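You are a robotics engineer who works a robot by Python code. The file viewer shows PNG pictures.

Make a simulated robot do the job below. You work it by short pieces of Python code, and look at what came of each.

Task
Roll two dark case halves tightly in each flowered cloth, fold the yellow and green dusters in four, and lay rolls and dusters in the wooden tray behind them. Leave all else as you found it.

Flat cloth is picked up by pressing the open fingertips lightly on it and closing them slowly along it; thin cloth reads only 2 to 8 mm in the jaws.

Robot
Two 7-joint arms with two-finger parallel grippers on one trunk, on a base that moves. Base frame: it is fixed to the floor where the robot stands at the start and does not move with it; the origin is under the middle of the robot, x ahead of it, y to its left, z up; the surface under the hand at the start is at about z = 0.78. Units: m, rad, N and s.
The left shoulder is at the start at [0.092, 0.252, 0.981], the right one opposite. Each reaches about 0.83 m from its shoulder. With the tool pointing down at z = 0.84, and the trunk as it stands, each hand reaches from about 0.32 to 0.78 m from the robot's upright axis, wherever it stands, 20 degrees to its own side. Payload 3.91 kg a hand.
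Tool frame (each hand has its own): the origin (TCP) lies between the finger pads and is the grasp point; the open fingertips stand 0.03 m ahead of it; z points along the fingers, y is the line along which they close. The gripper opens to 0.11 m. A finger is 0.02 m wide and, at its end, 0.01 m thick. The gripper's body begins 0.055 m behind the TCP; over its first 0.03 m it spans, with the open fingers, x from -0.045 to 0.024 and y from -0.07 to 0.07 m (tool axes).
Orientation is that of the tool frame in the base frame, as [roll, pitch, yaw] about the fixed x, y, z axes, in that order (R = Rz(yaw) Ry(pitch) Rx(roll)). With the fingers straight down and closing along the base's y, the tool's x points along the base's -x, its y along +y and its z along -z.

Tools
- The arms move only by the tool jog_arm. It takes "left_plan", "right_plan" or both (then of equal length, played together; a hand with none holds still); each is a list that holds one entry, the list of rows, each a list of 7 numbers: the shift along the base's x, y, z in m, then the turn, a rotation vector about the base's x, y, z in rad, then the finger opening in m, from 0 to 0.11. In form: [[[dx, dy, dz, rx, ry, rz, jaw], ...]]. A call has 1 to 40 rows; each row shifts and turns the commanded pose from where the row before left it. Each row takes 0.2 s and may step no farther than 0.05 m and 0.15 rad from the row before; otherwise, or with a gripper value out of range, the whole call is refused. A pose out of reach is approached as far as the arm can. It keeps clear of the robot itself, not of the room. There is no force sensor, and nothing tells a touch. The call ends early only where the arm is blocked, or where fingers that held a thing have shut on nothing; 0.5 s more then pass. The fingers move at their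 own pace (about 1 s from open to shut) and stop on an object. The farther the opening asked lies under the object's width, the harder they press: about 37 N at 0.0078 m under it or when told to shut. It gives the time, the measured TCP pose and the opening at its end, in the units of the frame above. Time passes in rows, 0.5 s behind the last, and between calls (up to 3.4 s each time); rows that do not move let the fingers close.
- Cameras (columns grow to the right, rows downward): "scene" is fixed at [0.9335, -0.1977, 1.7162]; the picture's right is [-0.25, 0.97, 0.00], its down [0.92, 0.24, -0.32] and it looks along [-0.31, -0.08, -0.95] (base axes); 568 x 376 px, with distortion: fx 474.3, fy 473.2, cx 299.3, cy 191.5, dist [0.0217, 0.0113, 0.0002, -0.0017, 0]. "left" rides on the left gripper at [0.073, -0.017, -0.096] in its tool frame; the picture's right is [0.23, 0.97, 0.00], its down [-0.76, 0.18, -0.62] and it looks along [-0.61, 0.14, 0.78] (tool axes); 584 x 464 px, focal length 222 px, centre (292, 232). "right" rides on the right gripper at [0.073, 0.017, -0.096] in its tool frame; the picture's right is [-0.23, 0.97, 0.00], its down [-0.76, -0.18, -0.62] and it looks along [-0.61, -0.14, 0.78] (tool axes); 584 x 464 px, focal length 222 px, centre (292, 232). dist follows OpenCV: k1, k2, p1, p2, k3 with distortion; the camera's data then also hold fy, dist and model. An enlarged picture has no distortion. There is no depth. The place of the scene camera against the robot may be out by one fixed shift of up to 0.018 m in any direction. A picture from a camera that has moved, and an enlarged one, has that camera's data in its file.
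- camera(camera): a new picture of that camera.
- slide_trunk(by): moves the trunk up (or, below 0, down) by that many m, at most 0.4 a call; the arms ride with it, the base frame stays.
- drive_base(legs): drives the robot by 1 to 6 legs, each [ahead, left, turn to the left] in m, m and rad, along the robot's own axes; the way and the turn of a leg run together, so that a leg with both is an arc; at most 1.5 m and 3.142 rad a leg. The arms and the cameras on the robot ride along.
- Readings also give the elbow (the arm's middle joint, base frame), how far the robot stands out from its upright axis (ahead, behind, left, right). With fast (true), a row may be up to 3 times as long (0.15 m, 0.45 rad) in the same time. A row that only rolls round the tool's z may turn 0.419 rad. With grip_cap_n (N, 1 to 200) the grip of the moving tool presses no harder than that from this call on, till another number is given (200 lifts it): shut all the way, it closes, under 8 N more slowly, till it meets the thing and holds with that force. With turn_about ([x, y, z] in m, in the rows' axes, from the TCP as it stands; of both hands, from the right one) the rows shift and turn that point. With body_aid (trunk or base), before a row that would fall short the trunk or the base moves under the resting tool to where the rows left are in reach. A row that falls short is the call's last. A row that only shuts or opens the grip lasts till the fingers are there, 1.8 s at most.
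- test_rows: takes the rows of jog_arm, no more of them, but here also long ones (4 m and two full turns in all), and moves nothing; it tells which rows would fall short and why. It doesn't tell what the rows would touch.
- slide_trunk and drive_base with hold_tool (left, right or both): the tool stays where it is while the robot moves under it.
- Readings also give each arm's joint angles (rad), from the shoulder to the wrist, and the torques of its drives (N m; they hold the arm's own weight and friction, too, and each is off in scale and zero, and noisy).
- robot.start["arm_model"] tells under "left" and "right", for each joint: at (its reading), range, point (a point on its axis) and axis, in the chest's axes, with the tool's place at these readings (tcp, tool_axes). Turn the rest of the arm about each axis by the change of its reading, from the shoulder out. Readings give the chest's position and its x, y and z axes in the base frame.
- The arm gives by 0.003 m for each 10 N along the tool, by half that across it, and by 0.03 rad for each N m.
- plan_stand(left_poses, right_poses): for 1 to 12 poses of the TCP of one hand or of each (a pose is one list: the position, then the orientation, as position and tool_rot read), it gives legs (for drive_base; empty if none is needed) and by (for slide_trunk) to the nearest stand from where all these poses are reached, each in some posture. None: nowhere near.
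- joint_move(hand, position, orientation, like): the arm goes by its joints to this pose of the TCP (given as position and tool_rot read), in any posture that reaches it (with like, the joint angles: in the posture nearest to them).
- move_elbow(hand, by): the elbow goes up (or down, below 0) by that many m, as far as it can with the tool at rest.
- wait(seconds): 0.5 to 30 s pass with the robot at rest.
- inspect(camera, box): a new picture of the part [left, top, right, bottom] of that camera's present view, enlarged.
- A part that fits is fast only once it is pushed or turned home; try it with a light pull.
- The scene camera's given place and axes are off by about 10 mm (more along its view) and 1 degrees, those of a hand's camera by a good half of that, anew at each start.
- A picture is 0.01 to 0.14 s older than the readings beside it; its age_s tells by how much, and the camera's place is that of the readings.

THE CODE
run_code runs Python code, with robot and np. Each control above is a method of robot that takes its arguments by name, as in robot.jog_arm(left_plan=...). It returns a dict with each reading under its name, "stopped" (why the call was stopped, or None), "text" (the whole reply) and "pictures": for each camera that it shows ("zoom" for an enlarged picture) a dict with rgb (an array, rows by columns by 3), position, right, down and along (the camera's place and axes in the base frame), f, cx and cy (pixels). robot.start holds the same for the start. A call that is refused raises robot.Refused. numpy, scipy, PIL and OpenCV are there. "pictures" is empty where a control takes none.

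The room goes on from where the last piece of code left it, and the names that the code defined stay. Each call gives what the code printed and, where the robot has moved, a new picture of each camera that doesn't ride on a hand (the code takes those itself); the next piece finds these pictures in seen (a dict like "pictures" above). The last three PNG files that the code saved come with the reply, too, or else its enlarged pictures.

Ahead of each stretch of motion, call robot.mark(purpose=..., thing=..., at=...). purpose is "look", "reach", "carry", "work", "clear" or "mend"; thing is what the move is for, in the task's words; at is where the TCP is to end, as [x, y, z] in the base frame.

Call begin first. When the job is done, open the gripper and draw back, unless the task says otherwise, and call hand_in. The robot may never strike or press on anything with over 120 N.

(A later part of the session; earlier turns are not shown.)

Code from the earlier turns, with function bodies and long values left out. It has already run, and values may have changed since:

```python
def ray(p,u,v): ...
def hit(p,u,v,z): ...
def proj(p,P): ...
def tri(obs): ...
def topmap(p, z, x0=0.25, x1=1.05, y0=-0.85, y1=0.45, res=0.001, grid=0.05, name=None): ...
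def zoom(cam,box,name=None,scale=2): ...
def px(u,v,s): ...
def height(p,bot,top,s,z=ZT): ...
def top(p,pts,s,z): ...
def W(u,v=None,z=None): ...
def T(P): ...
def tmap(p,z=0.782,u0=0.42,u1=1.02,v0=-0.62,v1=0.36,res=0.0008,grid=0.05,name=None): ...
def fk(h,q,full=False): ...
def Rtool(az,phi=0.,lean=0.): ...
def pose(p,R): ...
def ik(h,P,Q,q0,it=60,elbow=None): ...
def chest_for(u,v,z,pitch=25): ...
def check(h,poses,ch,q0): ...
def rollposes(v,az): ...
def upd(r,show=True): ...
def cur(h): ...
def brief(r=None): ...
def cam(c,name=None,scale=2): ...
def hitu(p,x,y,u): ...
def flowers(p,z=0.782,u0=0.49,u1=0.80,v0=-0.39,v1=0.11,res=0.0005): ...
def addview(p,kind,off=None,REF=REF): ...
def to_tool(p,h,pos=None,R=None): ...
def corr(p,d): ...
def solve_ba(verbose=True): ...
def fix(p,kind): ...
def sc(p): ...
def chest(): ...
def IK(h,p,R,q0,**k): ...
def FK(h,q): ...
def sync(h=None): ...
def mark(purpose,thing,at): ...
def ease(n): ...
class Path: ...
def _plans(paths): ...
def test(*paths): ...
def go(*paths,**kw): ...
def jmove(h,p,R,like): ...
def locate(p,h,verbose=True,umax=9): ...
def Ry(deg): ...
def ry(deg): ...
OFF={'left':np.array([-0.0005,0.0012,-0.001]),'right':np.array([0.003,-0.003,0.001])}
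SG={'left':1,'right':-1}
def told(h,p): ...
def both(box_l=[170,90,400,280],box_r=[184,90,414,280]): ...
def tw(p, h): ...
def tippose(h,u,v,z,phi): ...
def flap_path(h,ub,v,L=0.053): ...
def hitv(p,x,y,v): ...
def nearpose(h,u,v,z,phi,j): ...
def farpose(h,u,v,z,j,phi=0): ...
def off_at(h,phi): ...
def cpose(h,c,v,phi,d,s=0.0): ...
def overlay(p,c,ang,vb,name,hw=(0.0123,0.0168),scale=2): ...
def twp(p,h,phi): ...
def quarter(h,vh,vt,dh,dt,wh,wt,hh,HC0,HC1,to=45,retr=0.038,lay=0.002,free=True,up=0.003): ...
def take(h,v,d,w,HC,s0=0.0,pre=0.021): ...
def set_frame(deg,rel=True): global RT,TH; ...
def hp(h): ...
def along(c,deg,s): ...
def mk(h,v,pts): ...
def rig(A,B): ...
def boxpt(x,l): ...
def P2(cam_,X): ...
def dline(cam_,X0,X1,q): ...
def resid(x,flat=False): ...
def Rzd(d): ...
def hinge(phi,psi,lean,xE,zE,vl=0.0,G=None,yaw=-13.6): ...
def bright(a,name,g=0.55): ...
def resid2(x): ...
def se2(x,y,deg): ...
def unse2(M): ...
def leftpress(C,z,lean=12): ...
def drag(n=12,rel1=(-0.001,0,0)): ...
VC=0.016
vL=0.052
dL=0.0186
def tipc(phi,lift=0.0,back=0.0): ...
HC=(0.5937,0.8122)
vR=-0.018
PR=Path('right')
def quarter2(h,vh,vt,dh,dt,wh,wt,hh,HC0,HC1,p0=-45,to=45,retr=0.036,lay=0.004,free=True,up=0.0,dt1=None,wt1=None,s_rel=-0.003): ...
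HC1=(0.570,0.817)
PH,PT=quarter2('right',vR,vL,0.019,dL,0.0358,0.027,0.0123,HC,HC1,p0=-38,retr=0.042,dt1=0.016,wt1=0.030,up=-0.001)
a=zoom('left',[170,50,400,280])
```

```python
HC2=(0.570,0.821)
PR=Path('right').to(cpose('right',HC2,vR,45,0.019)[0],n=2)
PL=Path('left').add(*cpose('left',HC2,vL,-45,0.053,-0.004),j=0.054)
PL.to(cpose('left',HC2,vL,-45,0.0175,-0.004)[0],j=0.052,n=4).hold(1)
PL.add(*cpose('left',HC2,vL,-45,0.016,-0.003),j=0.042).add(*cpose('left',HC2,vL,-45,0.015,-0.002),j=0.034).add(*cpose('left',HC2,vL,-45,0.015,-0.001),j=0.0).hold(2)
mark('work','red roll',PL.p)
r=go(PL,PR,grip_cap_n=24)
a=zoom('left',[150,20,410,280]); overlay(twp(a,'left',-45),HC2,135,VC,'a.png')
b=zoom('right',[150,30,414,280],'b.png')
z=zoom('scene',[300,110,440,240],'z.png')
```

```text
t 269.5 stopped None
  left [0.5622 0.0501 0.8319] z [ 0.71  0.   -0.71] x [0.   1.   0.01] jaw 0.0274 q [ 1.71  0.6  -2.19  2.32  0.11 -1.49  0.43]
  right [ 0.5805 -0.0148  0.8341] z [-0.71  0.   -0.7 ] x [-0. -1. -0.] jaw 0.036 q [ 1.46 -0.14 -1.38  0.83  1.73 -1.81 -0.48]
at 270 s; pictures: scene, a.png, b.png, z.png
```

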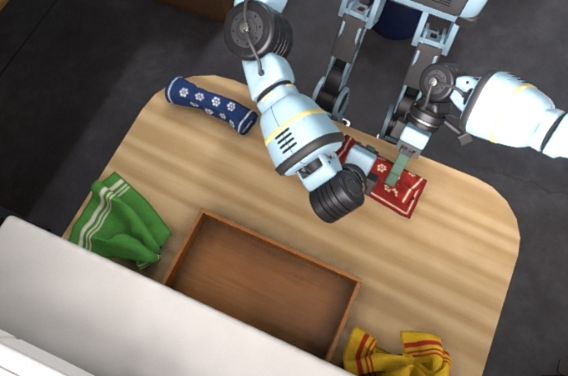

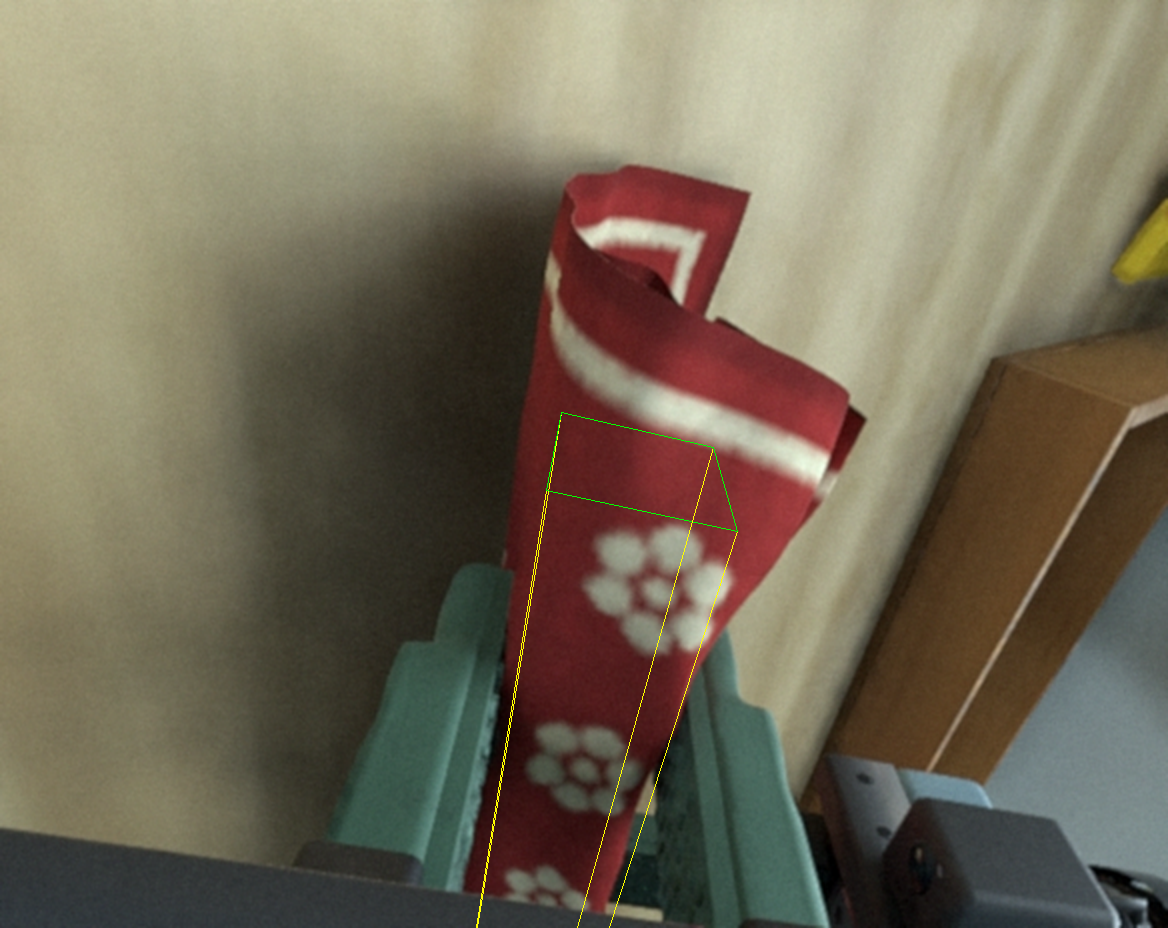

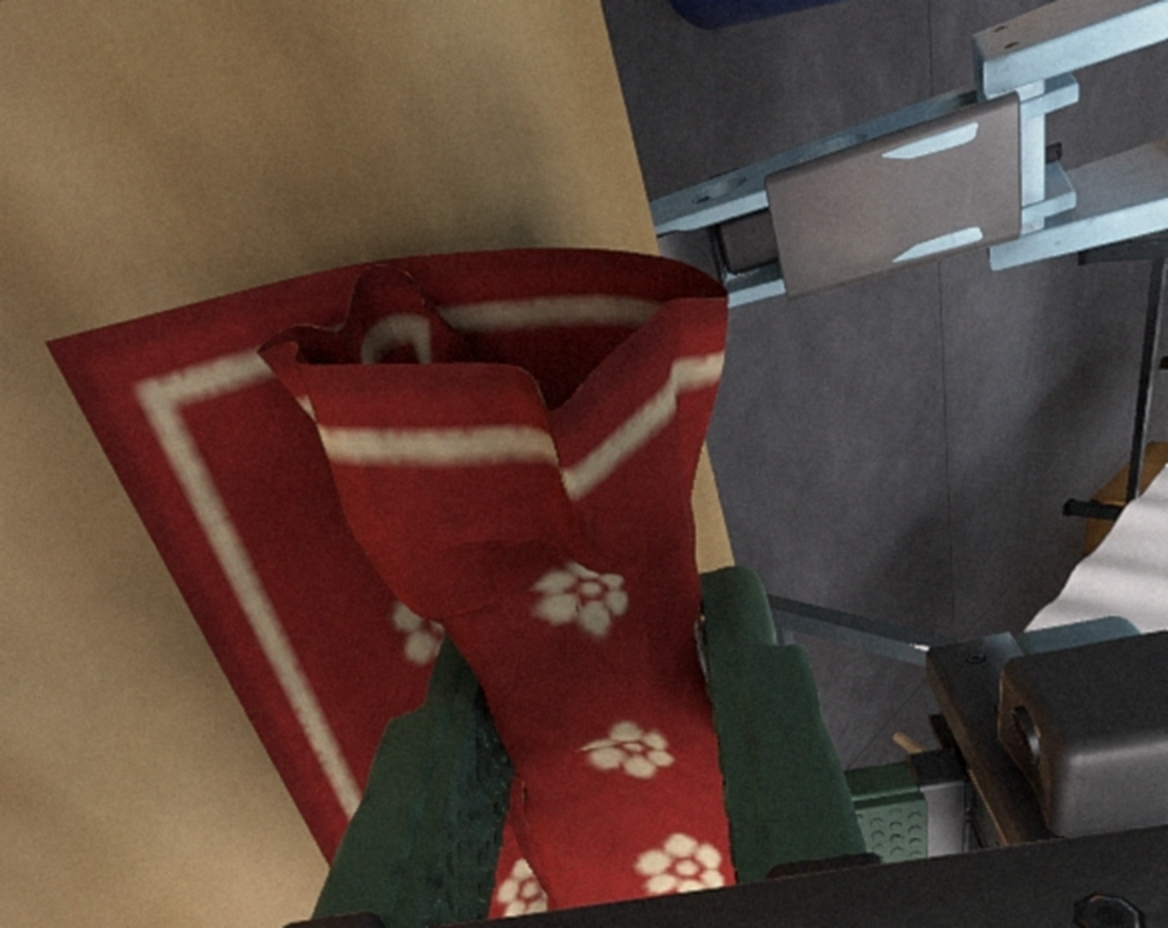

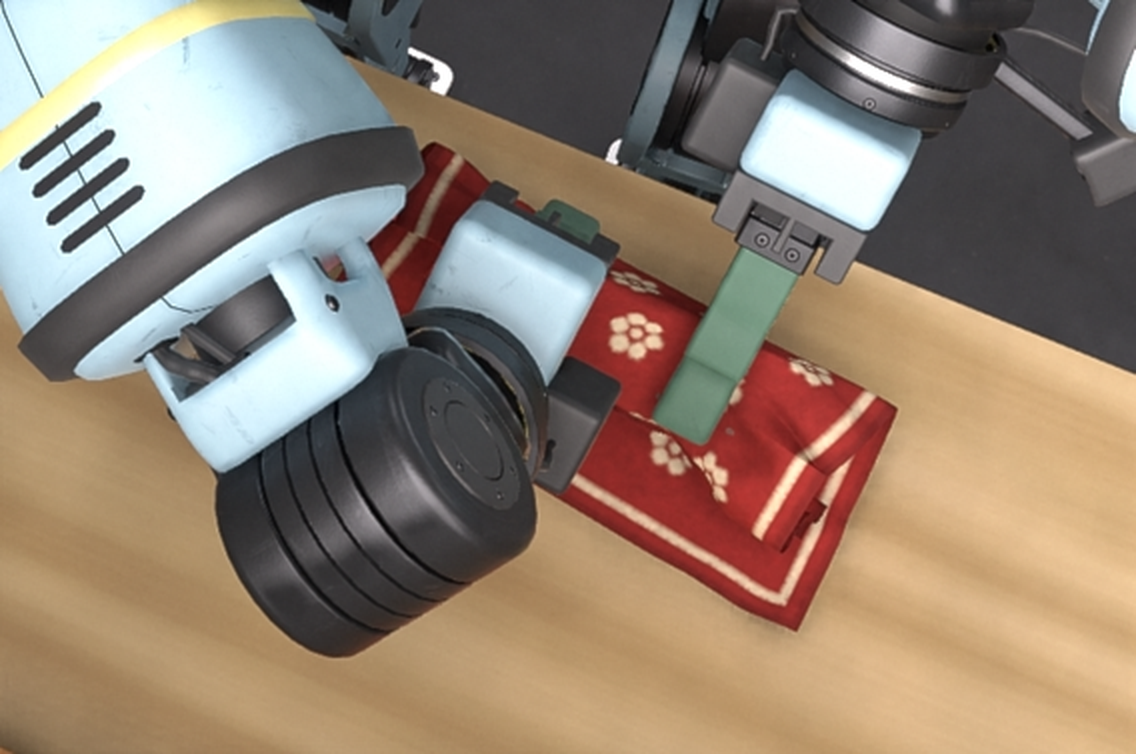

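```python
HC3=(0.566,0.819)
PH,PT=quarter2('left',vL,vR,0.015,0.019,0.0274,0.036,0.0168,HC2,HC3,retr=0.040,lay=0.003,dt1=0.020,wt1=0.037,up=-0.001,s_rel=-0.002)
test(PH,PT)
mark('work','red roll',PH.p)
r=go(PH,PT)
b=zoom('right',[170,50,414,280]); overlay(twp(b,'right',-45),HC3,225,VC,'b.png')
a=zoom('left',[150,20,410,280],'a.png')
z=zoom('scene',[300,110,440,240],'z.png')
```

```text
left rows 19 max step 0.004 0.142
right rows 19 max step 0.028 0.142
every row is in reach
t 273.8 stopped None
  left [0.5797 0.0507 0.8313] z [-0.71 -0.   -0.7 ] x [-0.  1. -0.] jaw 0.0269 q [ 1.75  0.35 -1.93  1.29  2.09 -1.64 -0.78]
  right [ 0.5186 -0.0144  0.8595] z [ 0.71  0.   -0.71] x [ 0. -1.  0.] jaw 0.0589 q [ 1.61 -0.16 -1.96  1.92  0.52 -1.9   0.65]
at 274 s; pictures: scene, b.png, a.png, z.png
```

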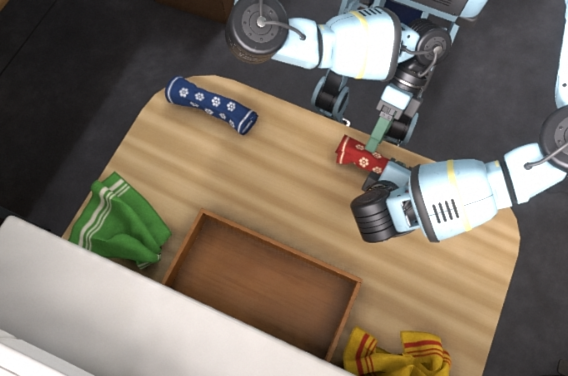

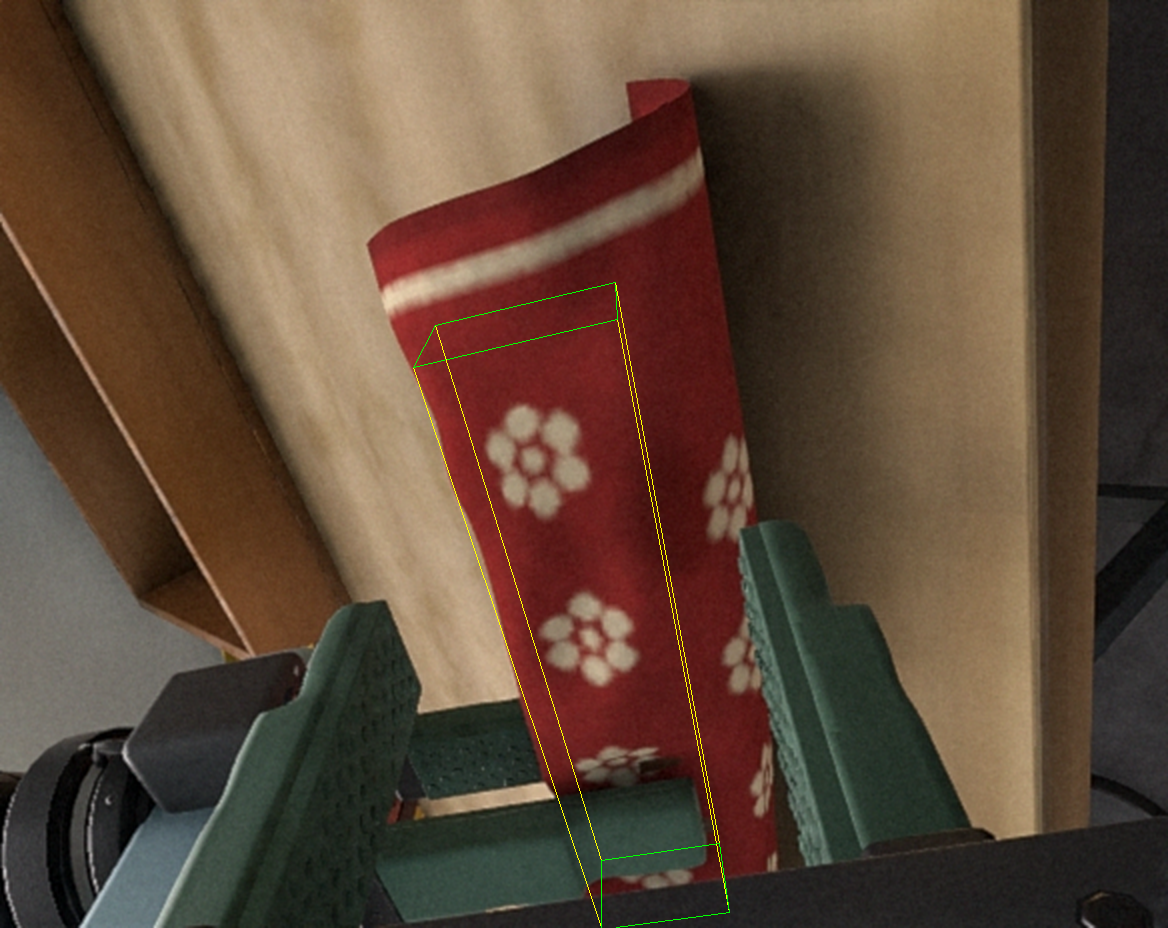

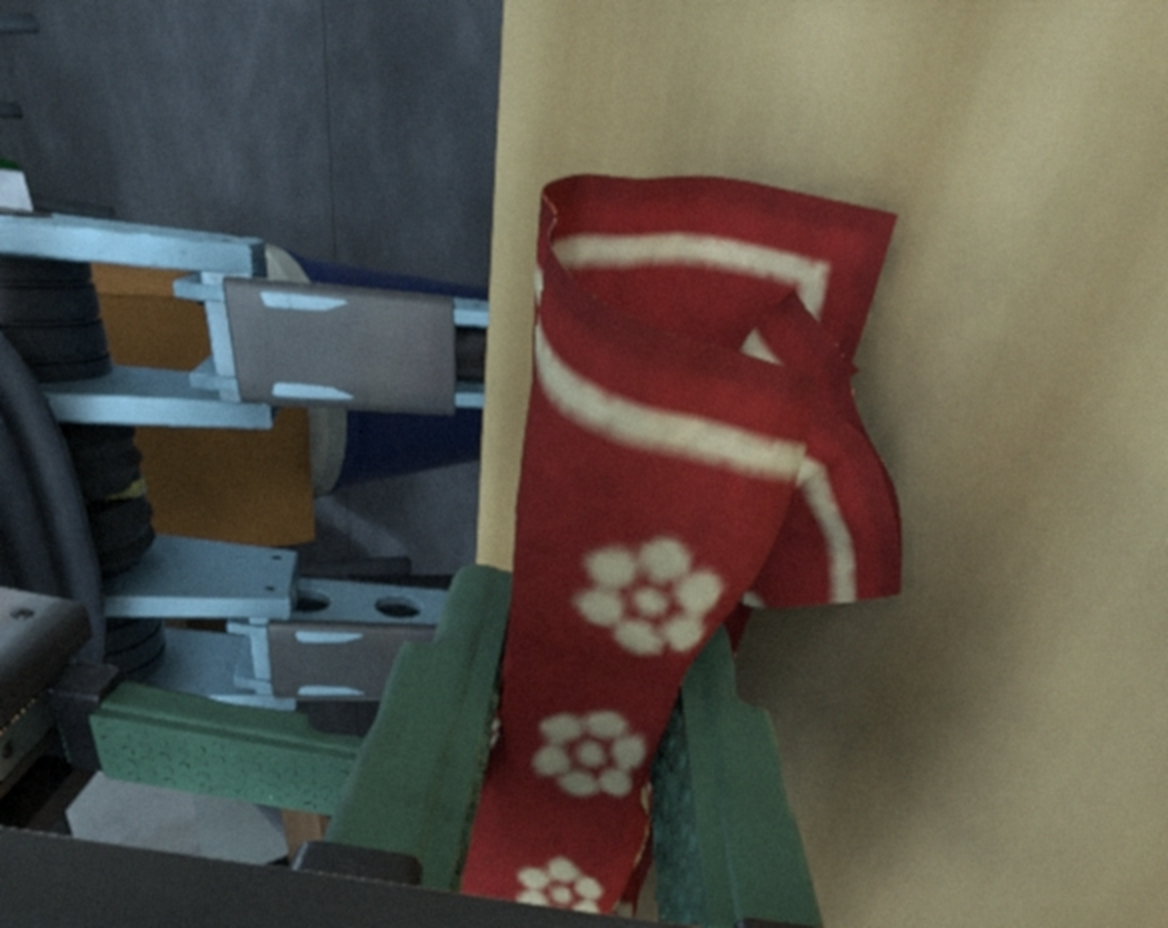

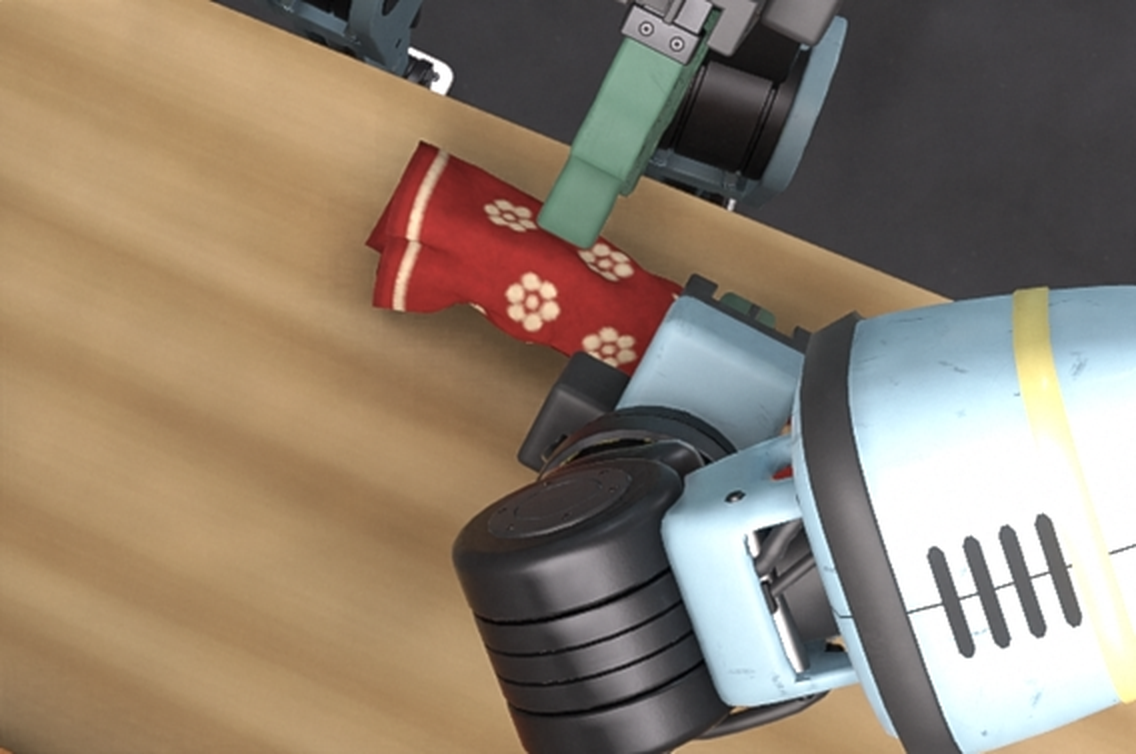

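```python
PR=Path('right').to(cpose('right',HC3,vR,-45,0.0225,-0.002)[0],j=0.056,n=4).hold(1)
PR.add(*cpose('right',HC3,vR,-45,0.020,-0.001),j=0.048).add(*cpose('right',HC3,vR,-45,0.019,-0.0005),j=0.042).jaw(0.0).hold(2)
mark('work','red roll',PR.p)
r=go(PR,grip_cap_n=24)
b=zoom('right',[170,30,414,280],'b.png')
zg=zoom('scene',[55,160,195,285],'zg.png'); zy=zoom('scene',[335,310,465,376],'zy.png')
```

```text
t 276.5 stopped None
  left [0.5805 0.0506 0.8318] z [-0.71 -0.   -0.71] x [-0.  1. -0.] jaw 0.0269 q [ 1.75  0.35 -1.93  1.3   2.08 -1.64 -0.78]
  right [ 0.5473 -0.0145  0.8305] z [ 0.7   0.   -0.71] x [ 0.01 -1.    0.  ] jaw 0.0365 q [ 1.59 -0.12 -1.99  1.82  0.48 -1.78  0.61]
at 277 s; pictures: scene, b.png, zg.png, zy.png
```

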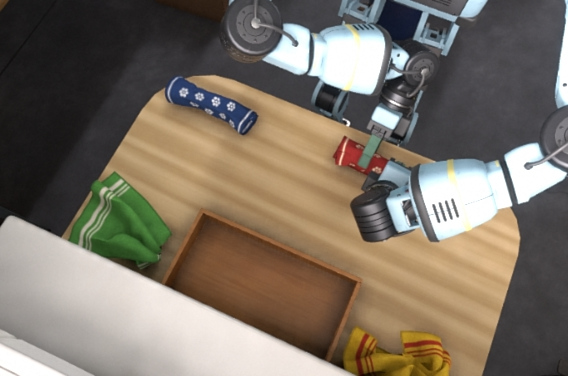

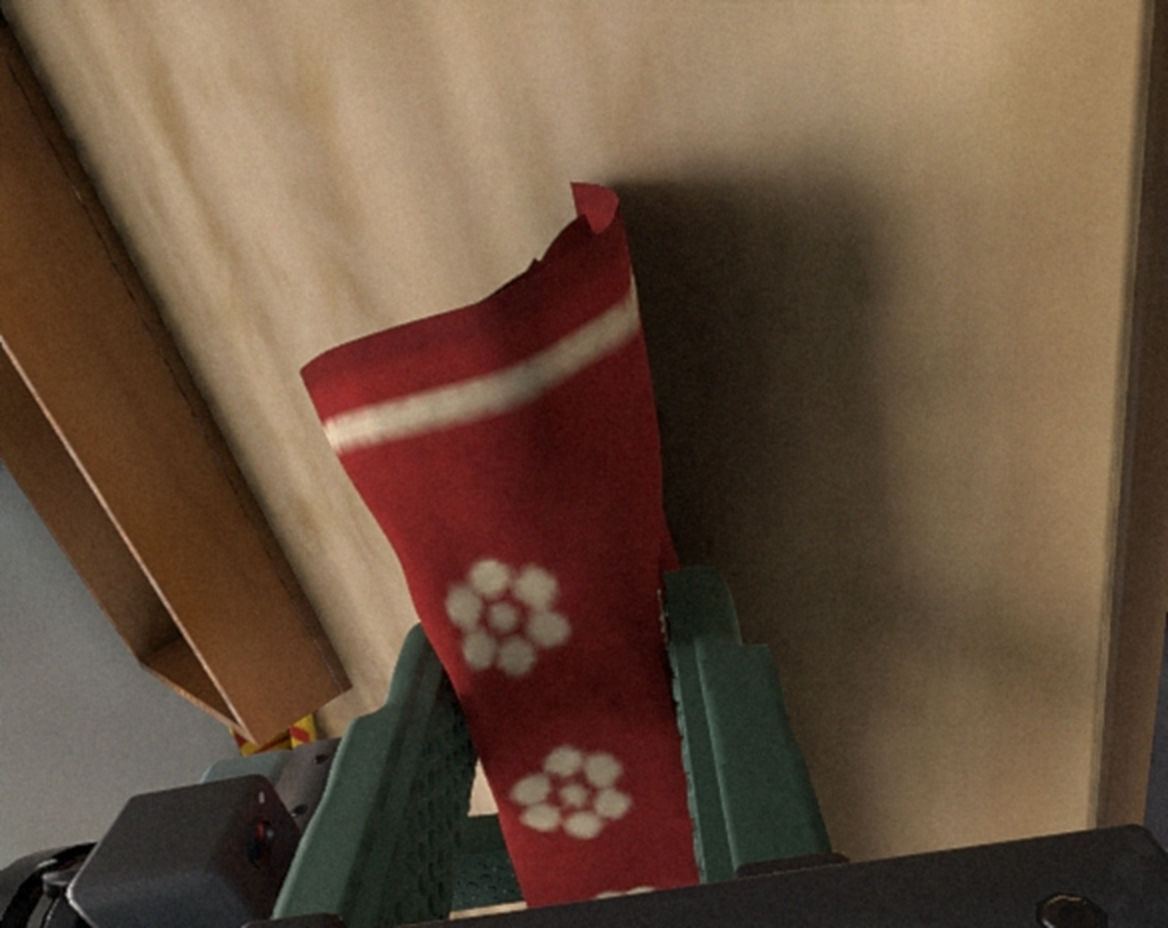

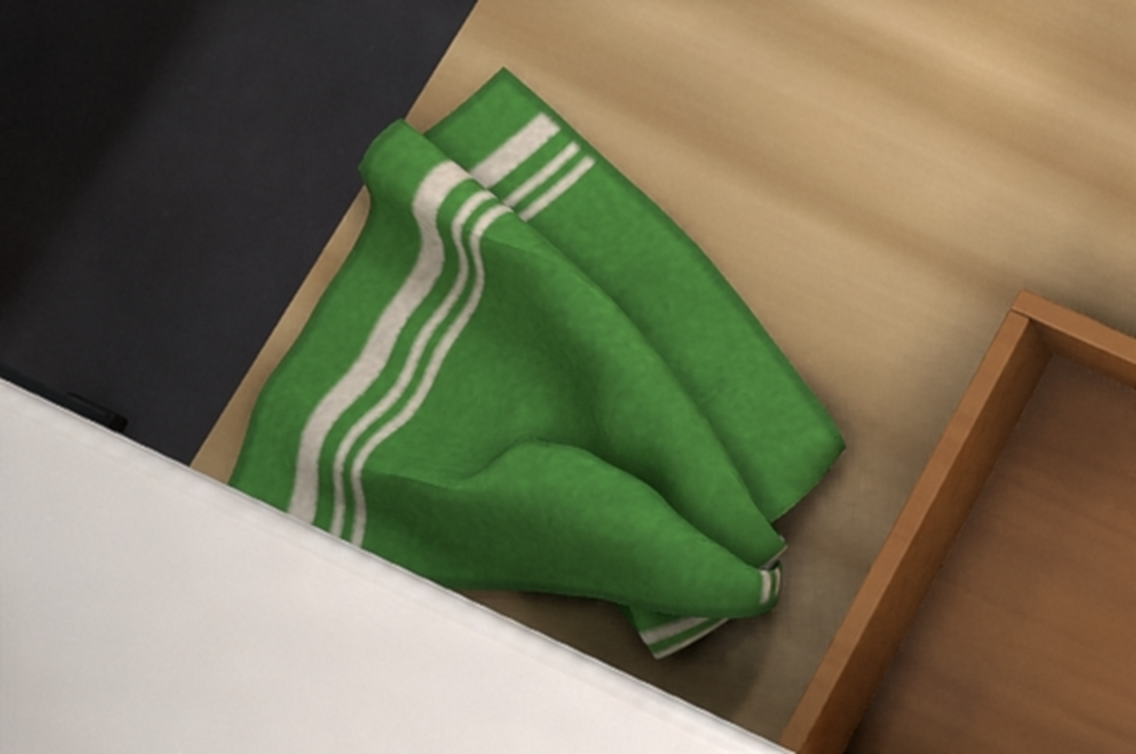

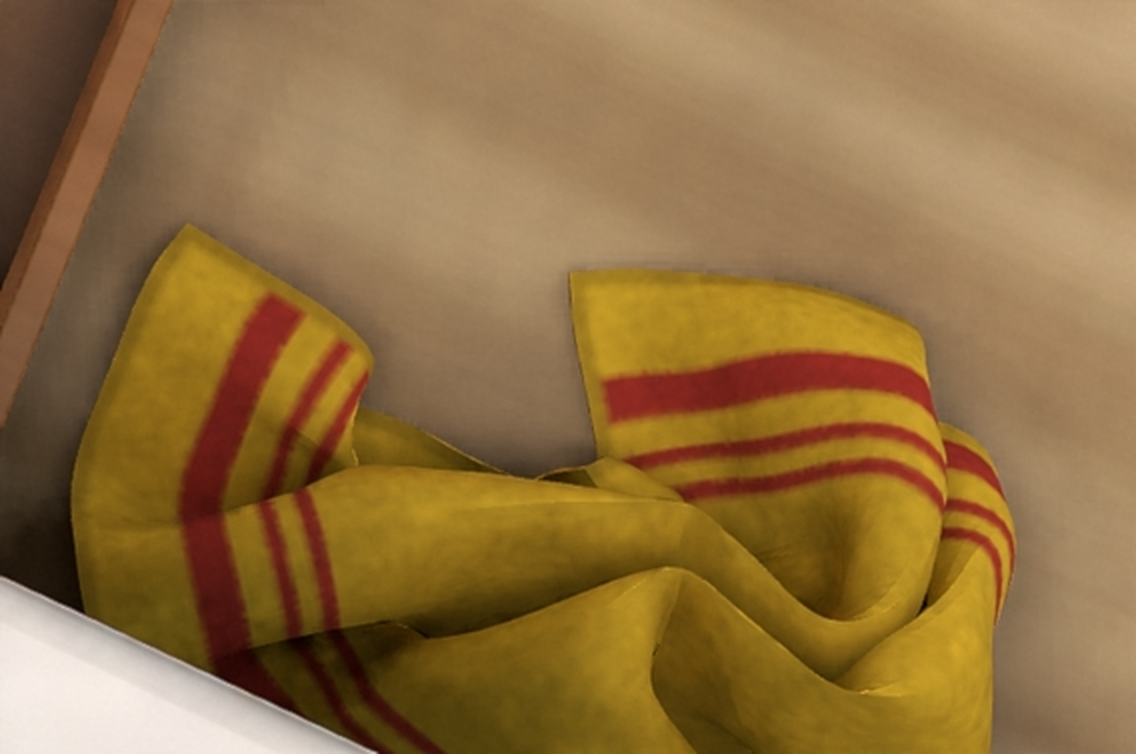

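```python
PL=Path('left'); PL.add(*cpose('left',HC3,vL,45,0.015,-0.002),j=0.042).jaw(0.046)
for f in (0.3,0.7,1.0): PL.add(*cpose('left',HC3,vL+0.006*f,45,0.015+0.046*f,-0.003),j=0.046+0.006*f)
mark('clear','red roll',PL.p)
r=go(PL)
set_frame(-9.7)
dR=0.019; UR=0.652; VG=-0.451
PR=Path('right')
p1,R1=cpose('right',(UR+0.030,0.826),VG,-32,dR)
PR.to(p1,R1,via=[PR.p+[0.0,-0.02,0.05],(0.66,-0.16,0.885),p1+[0,0.05,0.04]],n=14)
for ph,du,zz in [(-28,0.024,0.815),(-22,0.017,0.808),(-15,0.011,0.803),(-8,0.006,0.7985),(-3,0.002,0.7962),(0,0,0.7948)]:
    PR.add(*cpose('right',(UR+du,zz),VG,ph,dR))
PR.hold(1)
PL=Path('left').to(told('left',(0.66,0.13,0.93)),Rtool(135,-5),j=0.045,via=[PL.p+[0.02,0.03,0.04]],n=14)
print(np.round([q[0] for q in PR.pts],3)); test(PL,PR)
```

```text
dev left [ 0.0007 -0.0014  0.0013] 0.006
t 278.2 stopped None
  left [0.6101 0.0557 0.8662] z [-0.71  0.   -0.71] x [-0.  1.  0.] jaw 0.0529 q [ 1.79  0.32 -1.89  1.2   2.11 -1.74 -0.82]
  right [ 0.5476 -0.0143  0.8304] z [ 0.71  0.   -0.71] x [ 0. -1.  0.] jaw 0.0365 q [ 1.59 -0.12 -1.99  1.82  0.48 -1.78  0.61]
[[ 0.548 -0.076  0.845]
 [ 0.56  -0.091  0.857]
 [ 0.576 -0.113  0.866]
 [ 0.593 -0.14   0.872]
 [ 0.609 -0.172  0.875]
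 [ 0.624 -0.206  0.877]
 [ 0.637 -0.243  0.877]
 [ 0.647 -0.28   0.875]
 [ 0.655 -0.316  0.872]
 [ 0.661 -0.351  0.868]
 [ 0.665 -0.383  0.863]
 [ 0.667 -0.411  0.857]
 [ 0.668 -0.433  0.849]
 [ 0.669 -0.447  0.841]
 [ 0.664 -0.447  0.831]
 [ 0.658 -0.447  0.824]
 [ 0.655 -0.447  0.82 ]
 [ 0.652 -0.447  0.816]
 [ 0.65  -0.447  0.814]
 [ 0.649 -0.447  0.813]
 [ 0.649 -0.447  0.813]]
left rows 21 max step 0.014 0.111
right rows 21 max step 0.039 0.122
every row is in reach
at 278 s; pictures: scene
```

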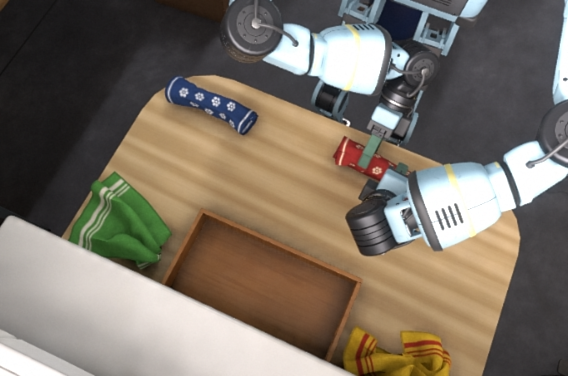

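```python
PR.pts=[PR.start]*2+PR.pts
mark('carry','red roll',PR.p)
r=go(PL,PR)
b=zoom('right',[150,30,434,280],'b.png')
z=zoom('scene',[130,50,290,190],'z.png')
pl=cam('left','l.png')
```

```text
dev left [ 0.0007 -0.0013  0.0008] 0.006
  dev right [0.0001 0.0008 0.0021] 0.004
t 283.2 stopped None
  left [0.663  0.1275 0.9314] z [ 0.08 -0.   -1.  ] x [-0.71  0.7  -0.06] jaw 0.0469 q [ 2.15  0.9  -2.01  1.9   1.52 -1.22  0.22]
  right [ 0.6487 -0.4466  0.8147] z [-0.  0. -1.] x [ 0. -1. -0.] jaw 0.0365 q [ 1.95  0.87 -2.11  1.74  1.47 -1.03 -0.69]
at 283 s; pictures: scene, b.png, z.png, l.png
```

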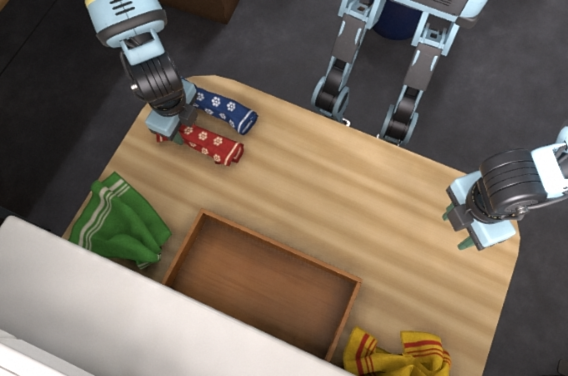

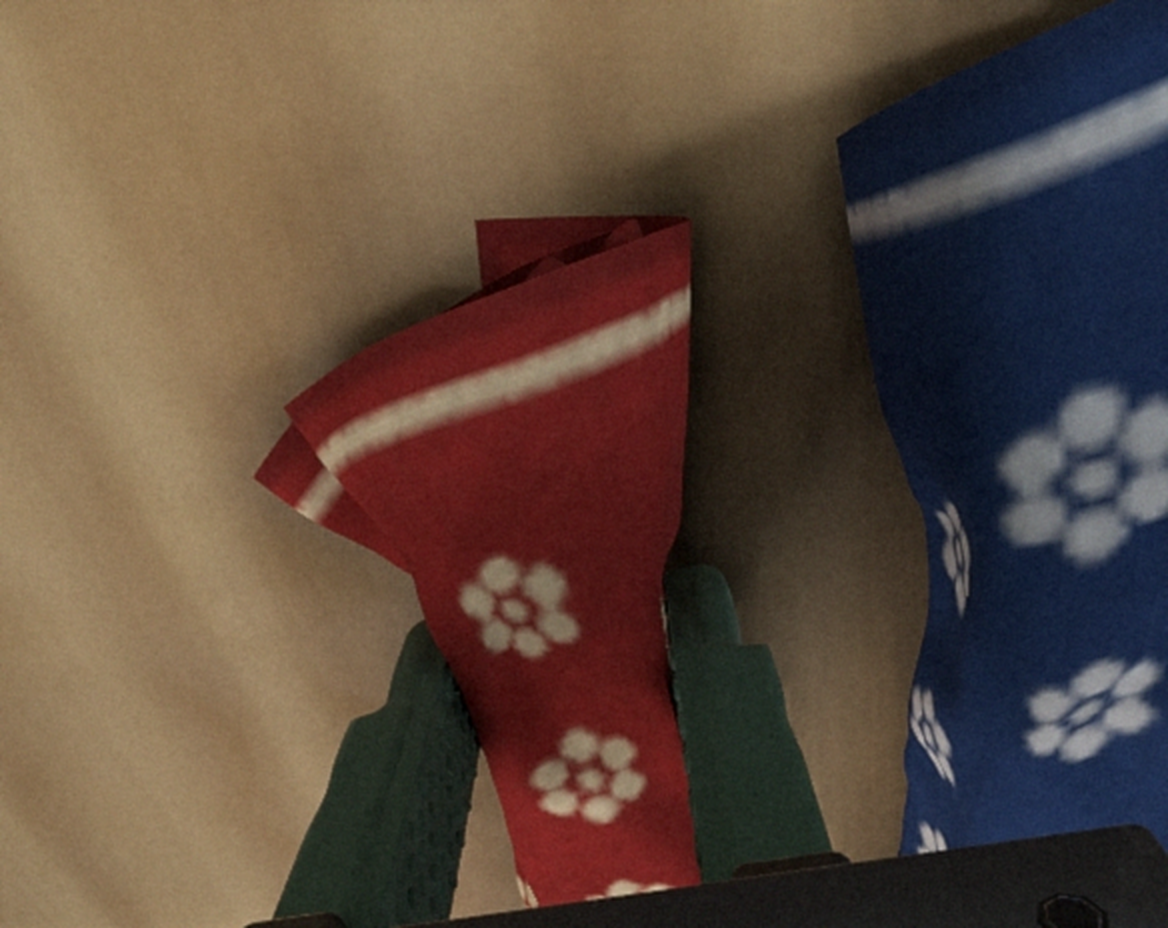

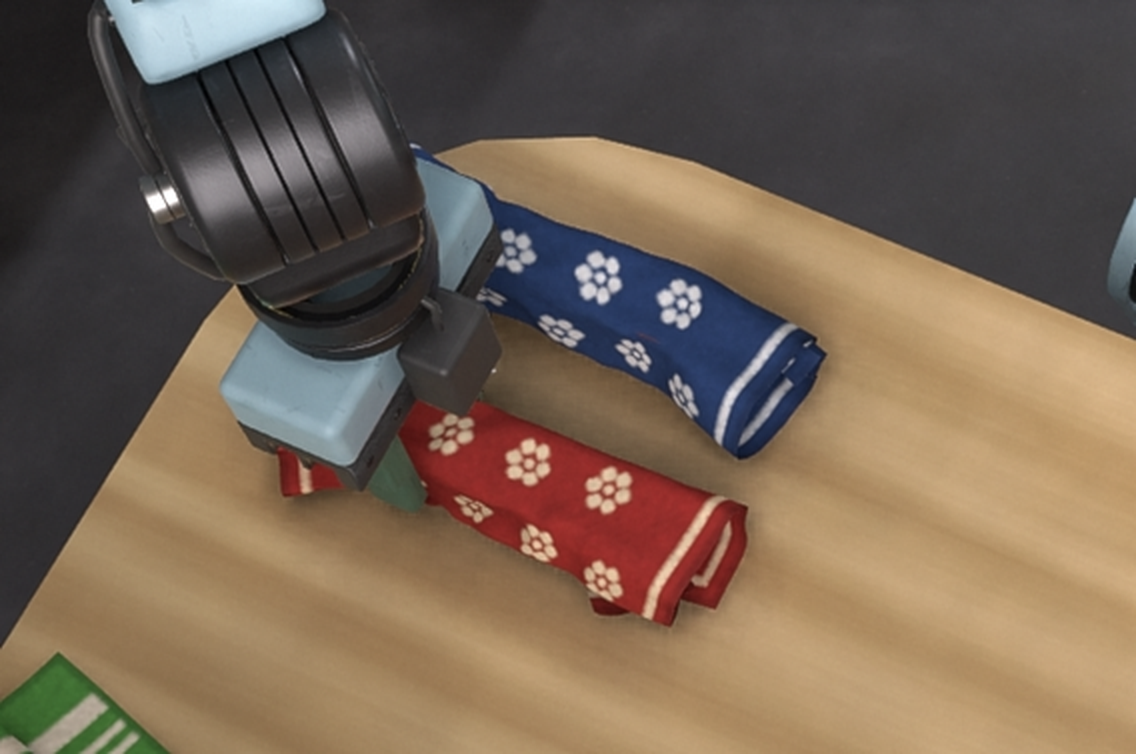

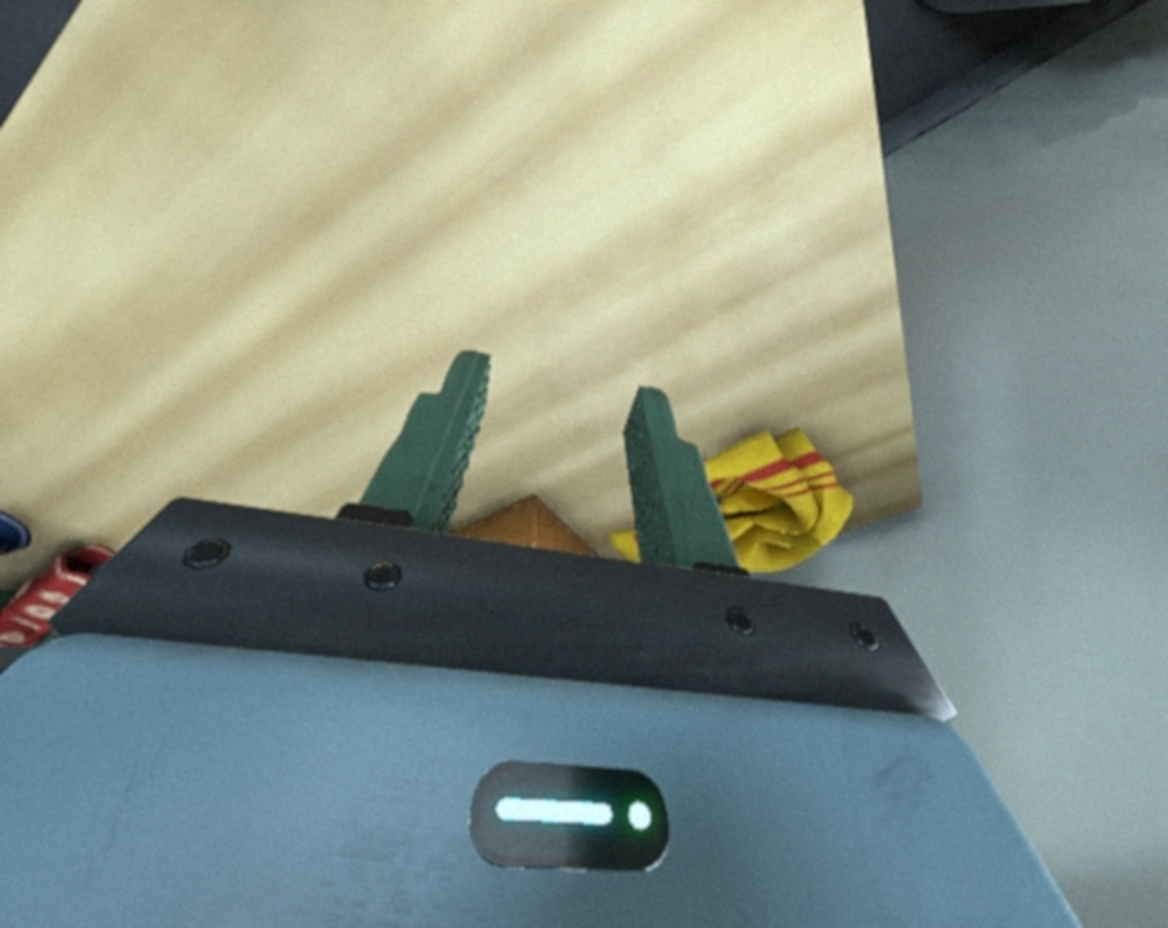

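```python
Y=sc(zy)
for zz in (0.782,0.795): print(zz,np.round(T(top(Y,[(570,272),(600,458),(915,330),(187,225),(375,360),(75,500)],2,zz)),4))
PR=Path('right').jaw(0.046).jaw(0.054).hold(1)
p0=PR.p.copy(); PR.add(p0+[0,0,0.012]).add(p0+[0,0,0.035]).to((0.62,-0.30,0.92),j=0.04,via=[p0+[0,0,0.09]],n=7)
mark('clear','red roll',PR.p)
r=go(PR)
PL=Path('left').to(told('left',(0.815,0.140,0.875)),Rtool(170,-8),j=0.040,via=[(0.76,0.135,0.93)])
test(PL)
mark('reach','yellow duster',PL.p)
r=go(PL)
pl=cam('left','l.png')
z=zoom('scene',[130,50,290,190],'z.png')
```

```text
0.782 [[0.8461 0.1163 0.782 ]
 [0.8792 0.1353 0.782 ]
 [0.8272 0.1883 0.782 ]
 [0.8706 0.0372 0.782 ]
 [0.8801 0.0844 0.782 ]
 [0.9325 0.0364 0.782 ]]
0.795 [[0.8476 0.114  0.795 ]
 [0.8803 0.1327 0.795 ]
 [0.829  0.185  0.795 ]
 [0.8718 0.036  0.795 ]
 [0.8812 0.0825 0.795 ]
 [0.9328 0.0351 0.795 ]]
  dev right [-0.0014  0.0011  0.0003] 0.003
t 286.2 stopped None
  left [0.6631 0.1275 0.9317] z [ 0.08 -0.   -1.  ] x [-0.71  0.7  -0.06] jaw 0.0469 q [ 2.15  0.9  -2.    1.9   1.52 -1.22  0.22]
  right [ 0.6186 -0.2989  0.9203] z [ 0.  0. -1.] x [ 0. -1.  0.] jaw 0.0416 q [ 2.13  0.64 -2.    1.96  1.57 -1.22 -0.28]
left rows 6 max step 0.035 0.127
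every row is in reach
t 288.1 stopped None
  left [0.8172 0.1379 0.8763] z [ 0.14 -0.   -0.99] x [-0.97  0.18 -0.14] jaw 0.0399 q [ 1.95  0.56 -1.95  1.14  1.65 -1.1   0.41]
  right [ 0.6186 -0.2994  0.9204] z [ 0.  0. -1.] x [ 0. -1. -0.] jaw 0.0416 q [ 2.13  0.64 -2.    1.96  1.58 -1.22 -0.28]
at 288 s; pictures: scene, l.png, z.png
```

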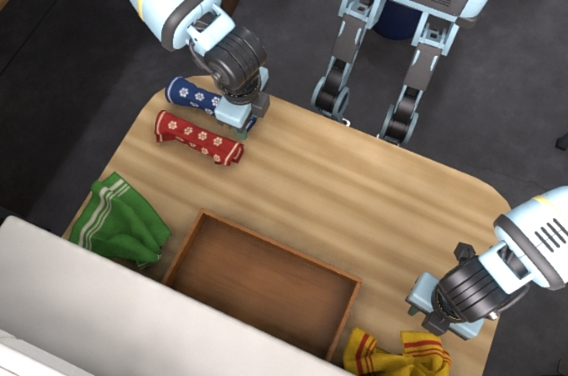

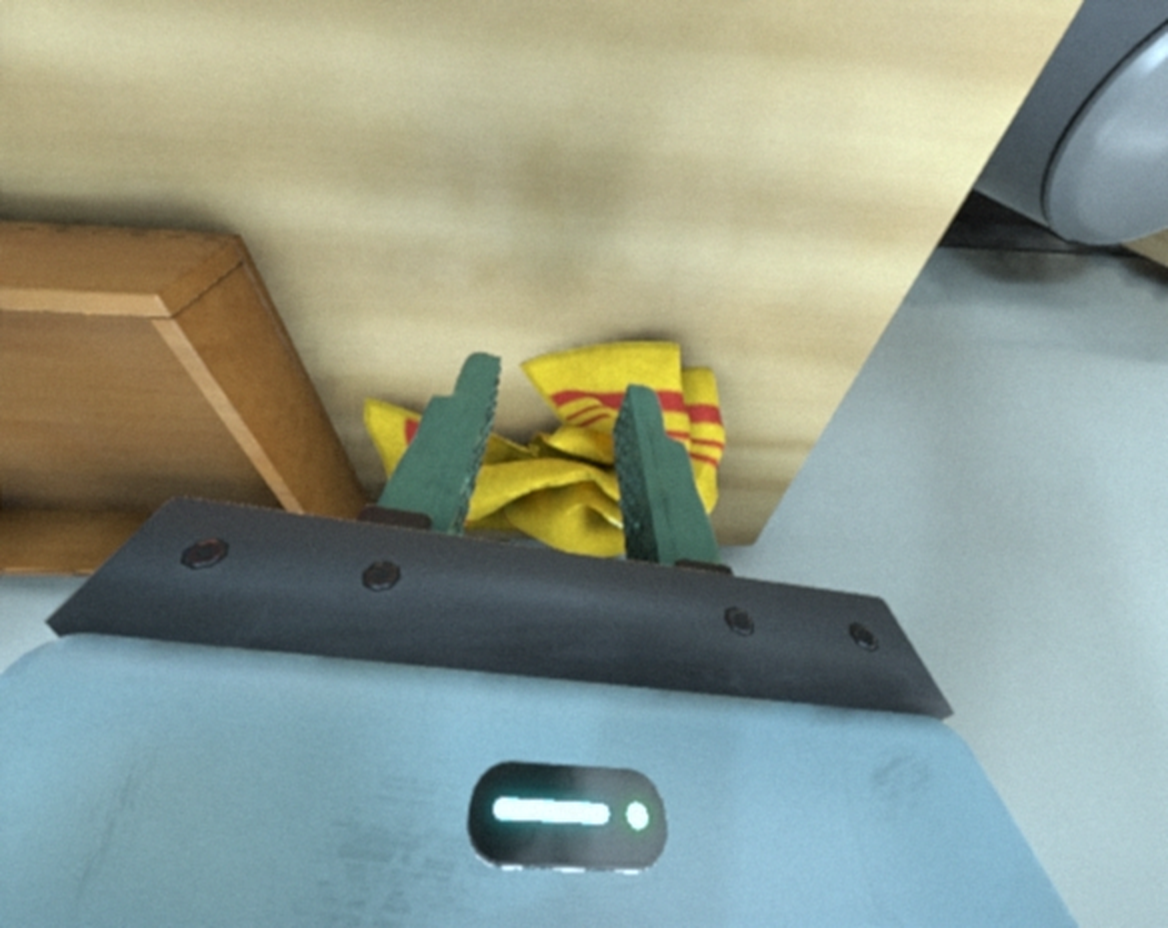

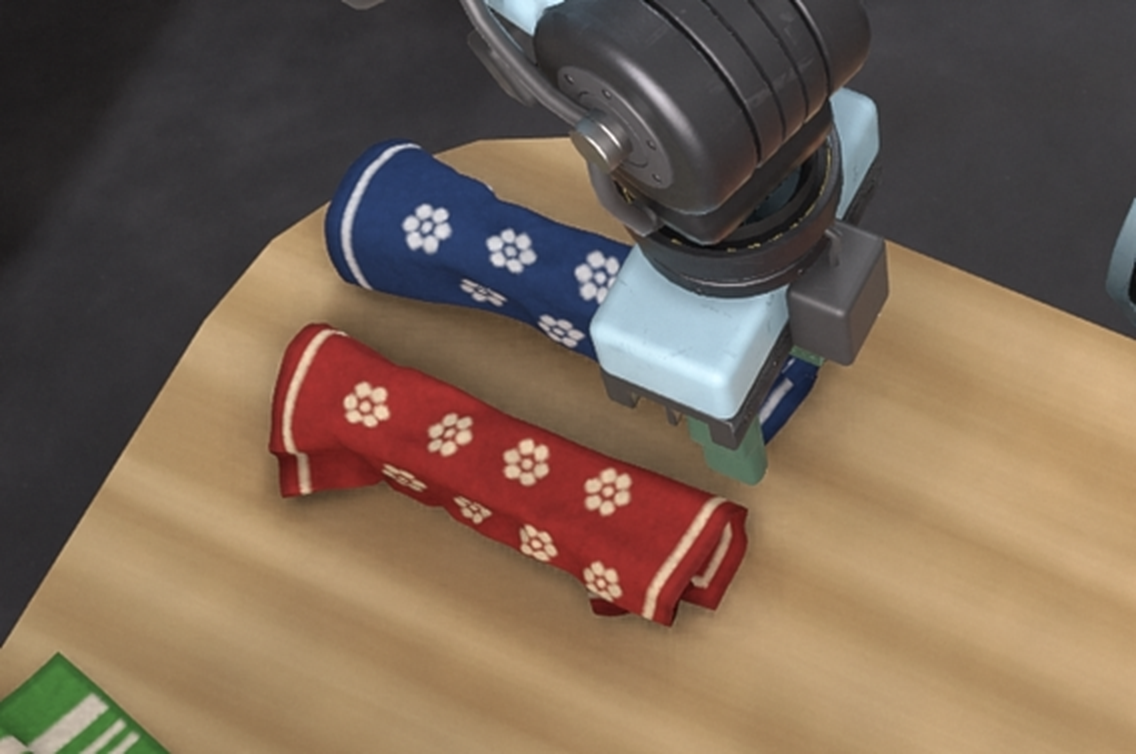

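```python
a=zoom('left',[165,150,385,290],'a.png'); A=tw(a,'left')
```

```text
at 288 s; pictures: a.png
```

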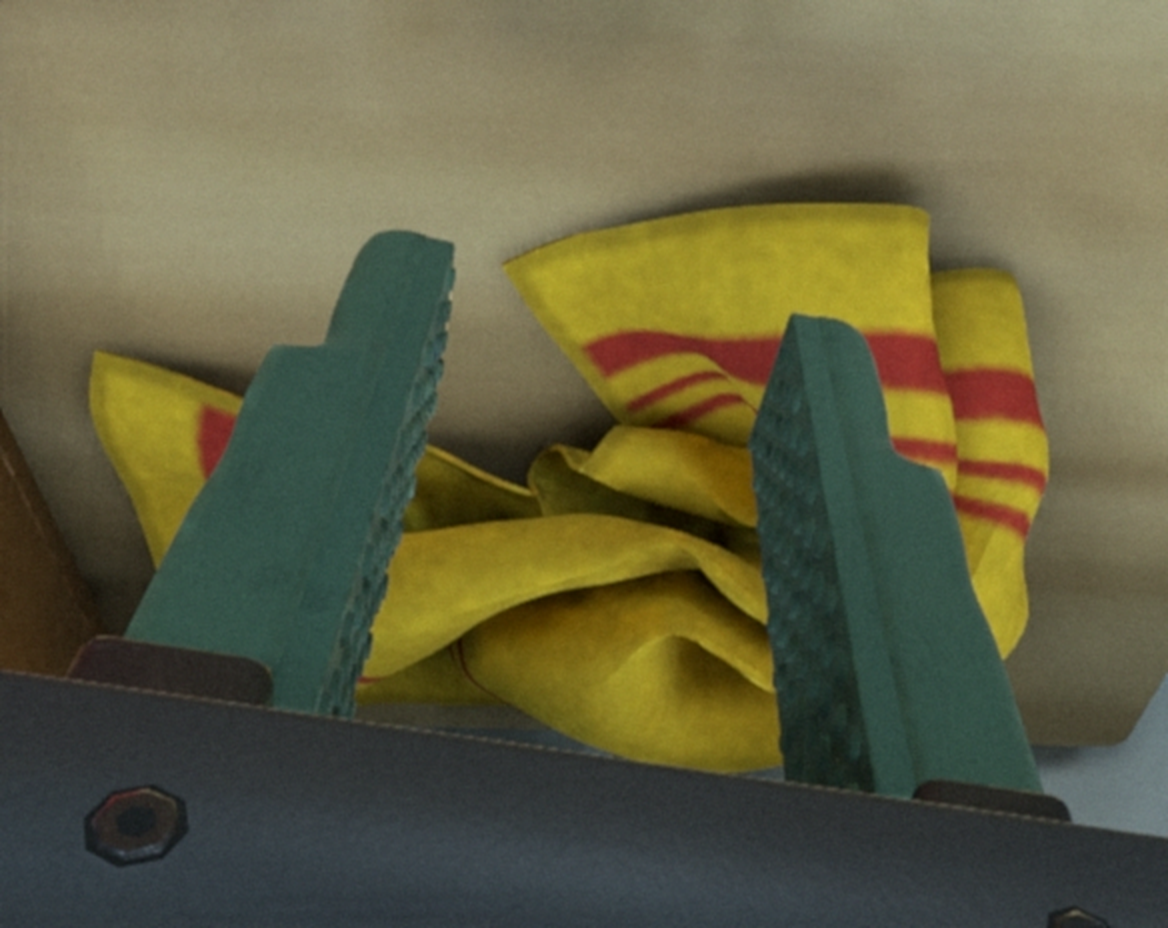

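```python
def tr2(c1,q1,c2,q2,s1=2,s2=2):
    X,e=tri([(c1,*px(*q1,s1)),(c2,*px(*q2,s2))]); return np.round(T(X),4),e
for nm,qa,qy in [('B',(503,266),(570,272)),('stripe end1',(583,347),(604,381)),('stripe end2',(606,376),(610,422)),('edge fold',(928,212),(917,328)),('A',(95,352),(187,225)),('A stripe',(204,406),(270,293)),('edge hump',(618,427),(600,458))]:
    print(nm,*tr2(A,qa,Y,qy))
```

```text
B [0.8473 0.1168 0.7878] [0.0016, 0.0016]
stripe end1 [0.8651 0.131  0.7874] [0.0013, 0.0013]
stripe end2 [0.8723 0.1352 0.7868] [0.0014, 0.0014]
edge fold [0.8284 0.1866 0.7957] [0.0015, 0.0015]
A [0.872  0.0383 0.7855] [0.0018, 0.0018]
A stripe [0.8783 0.059  0.7926] [0.0018, 0.0018]
edge hump [0.8806 0.1363 0.7914] [0.0029, 0.0029]
at 288 s; pictures: none, as the robot has not moved
```

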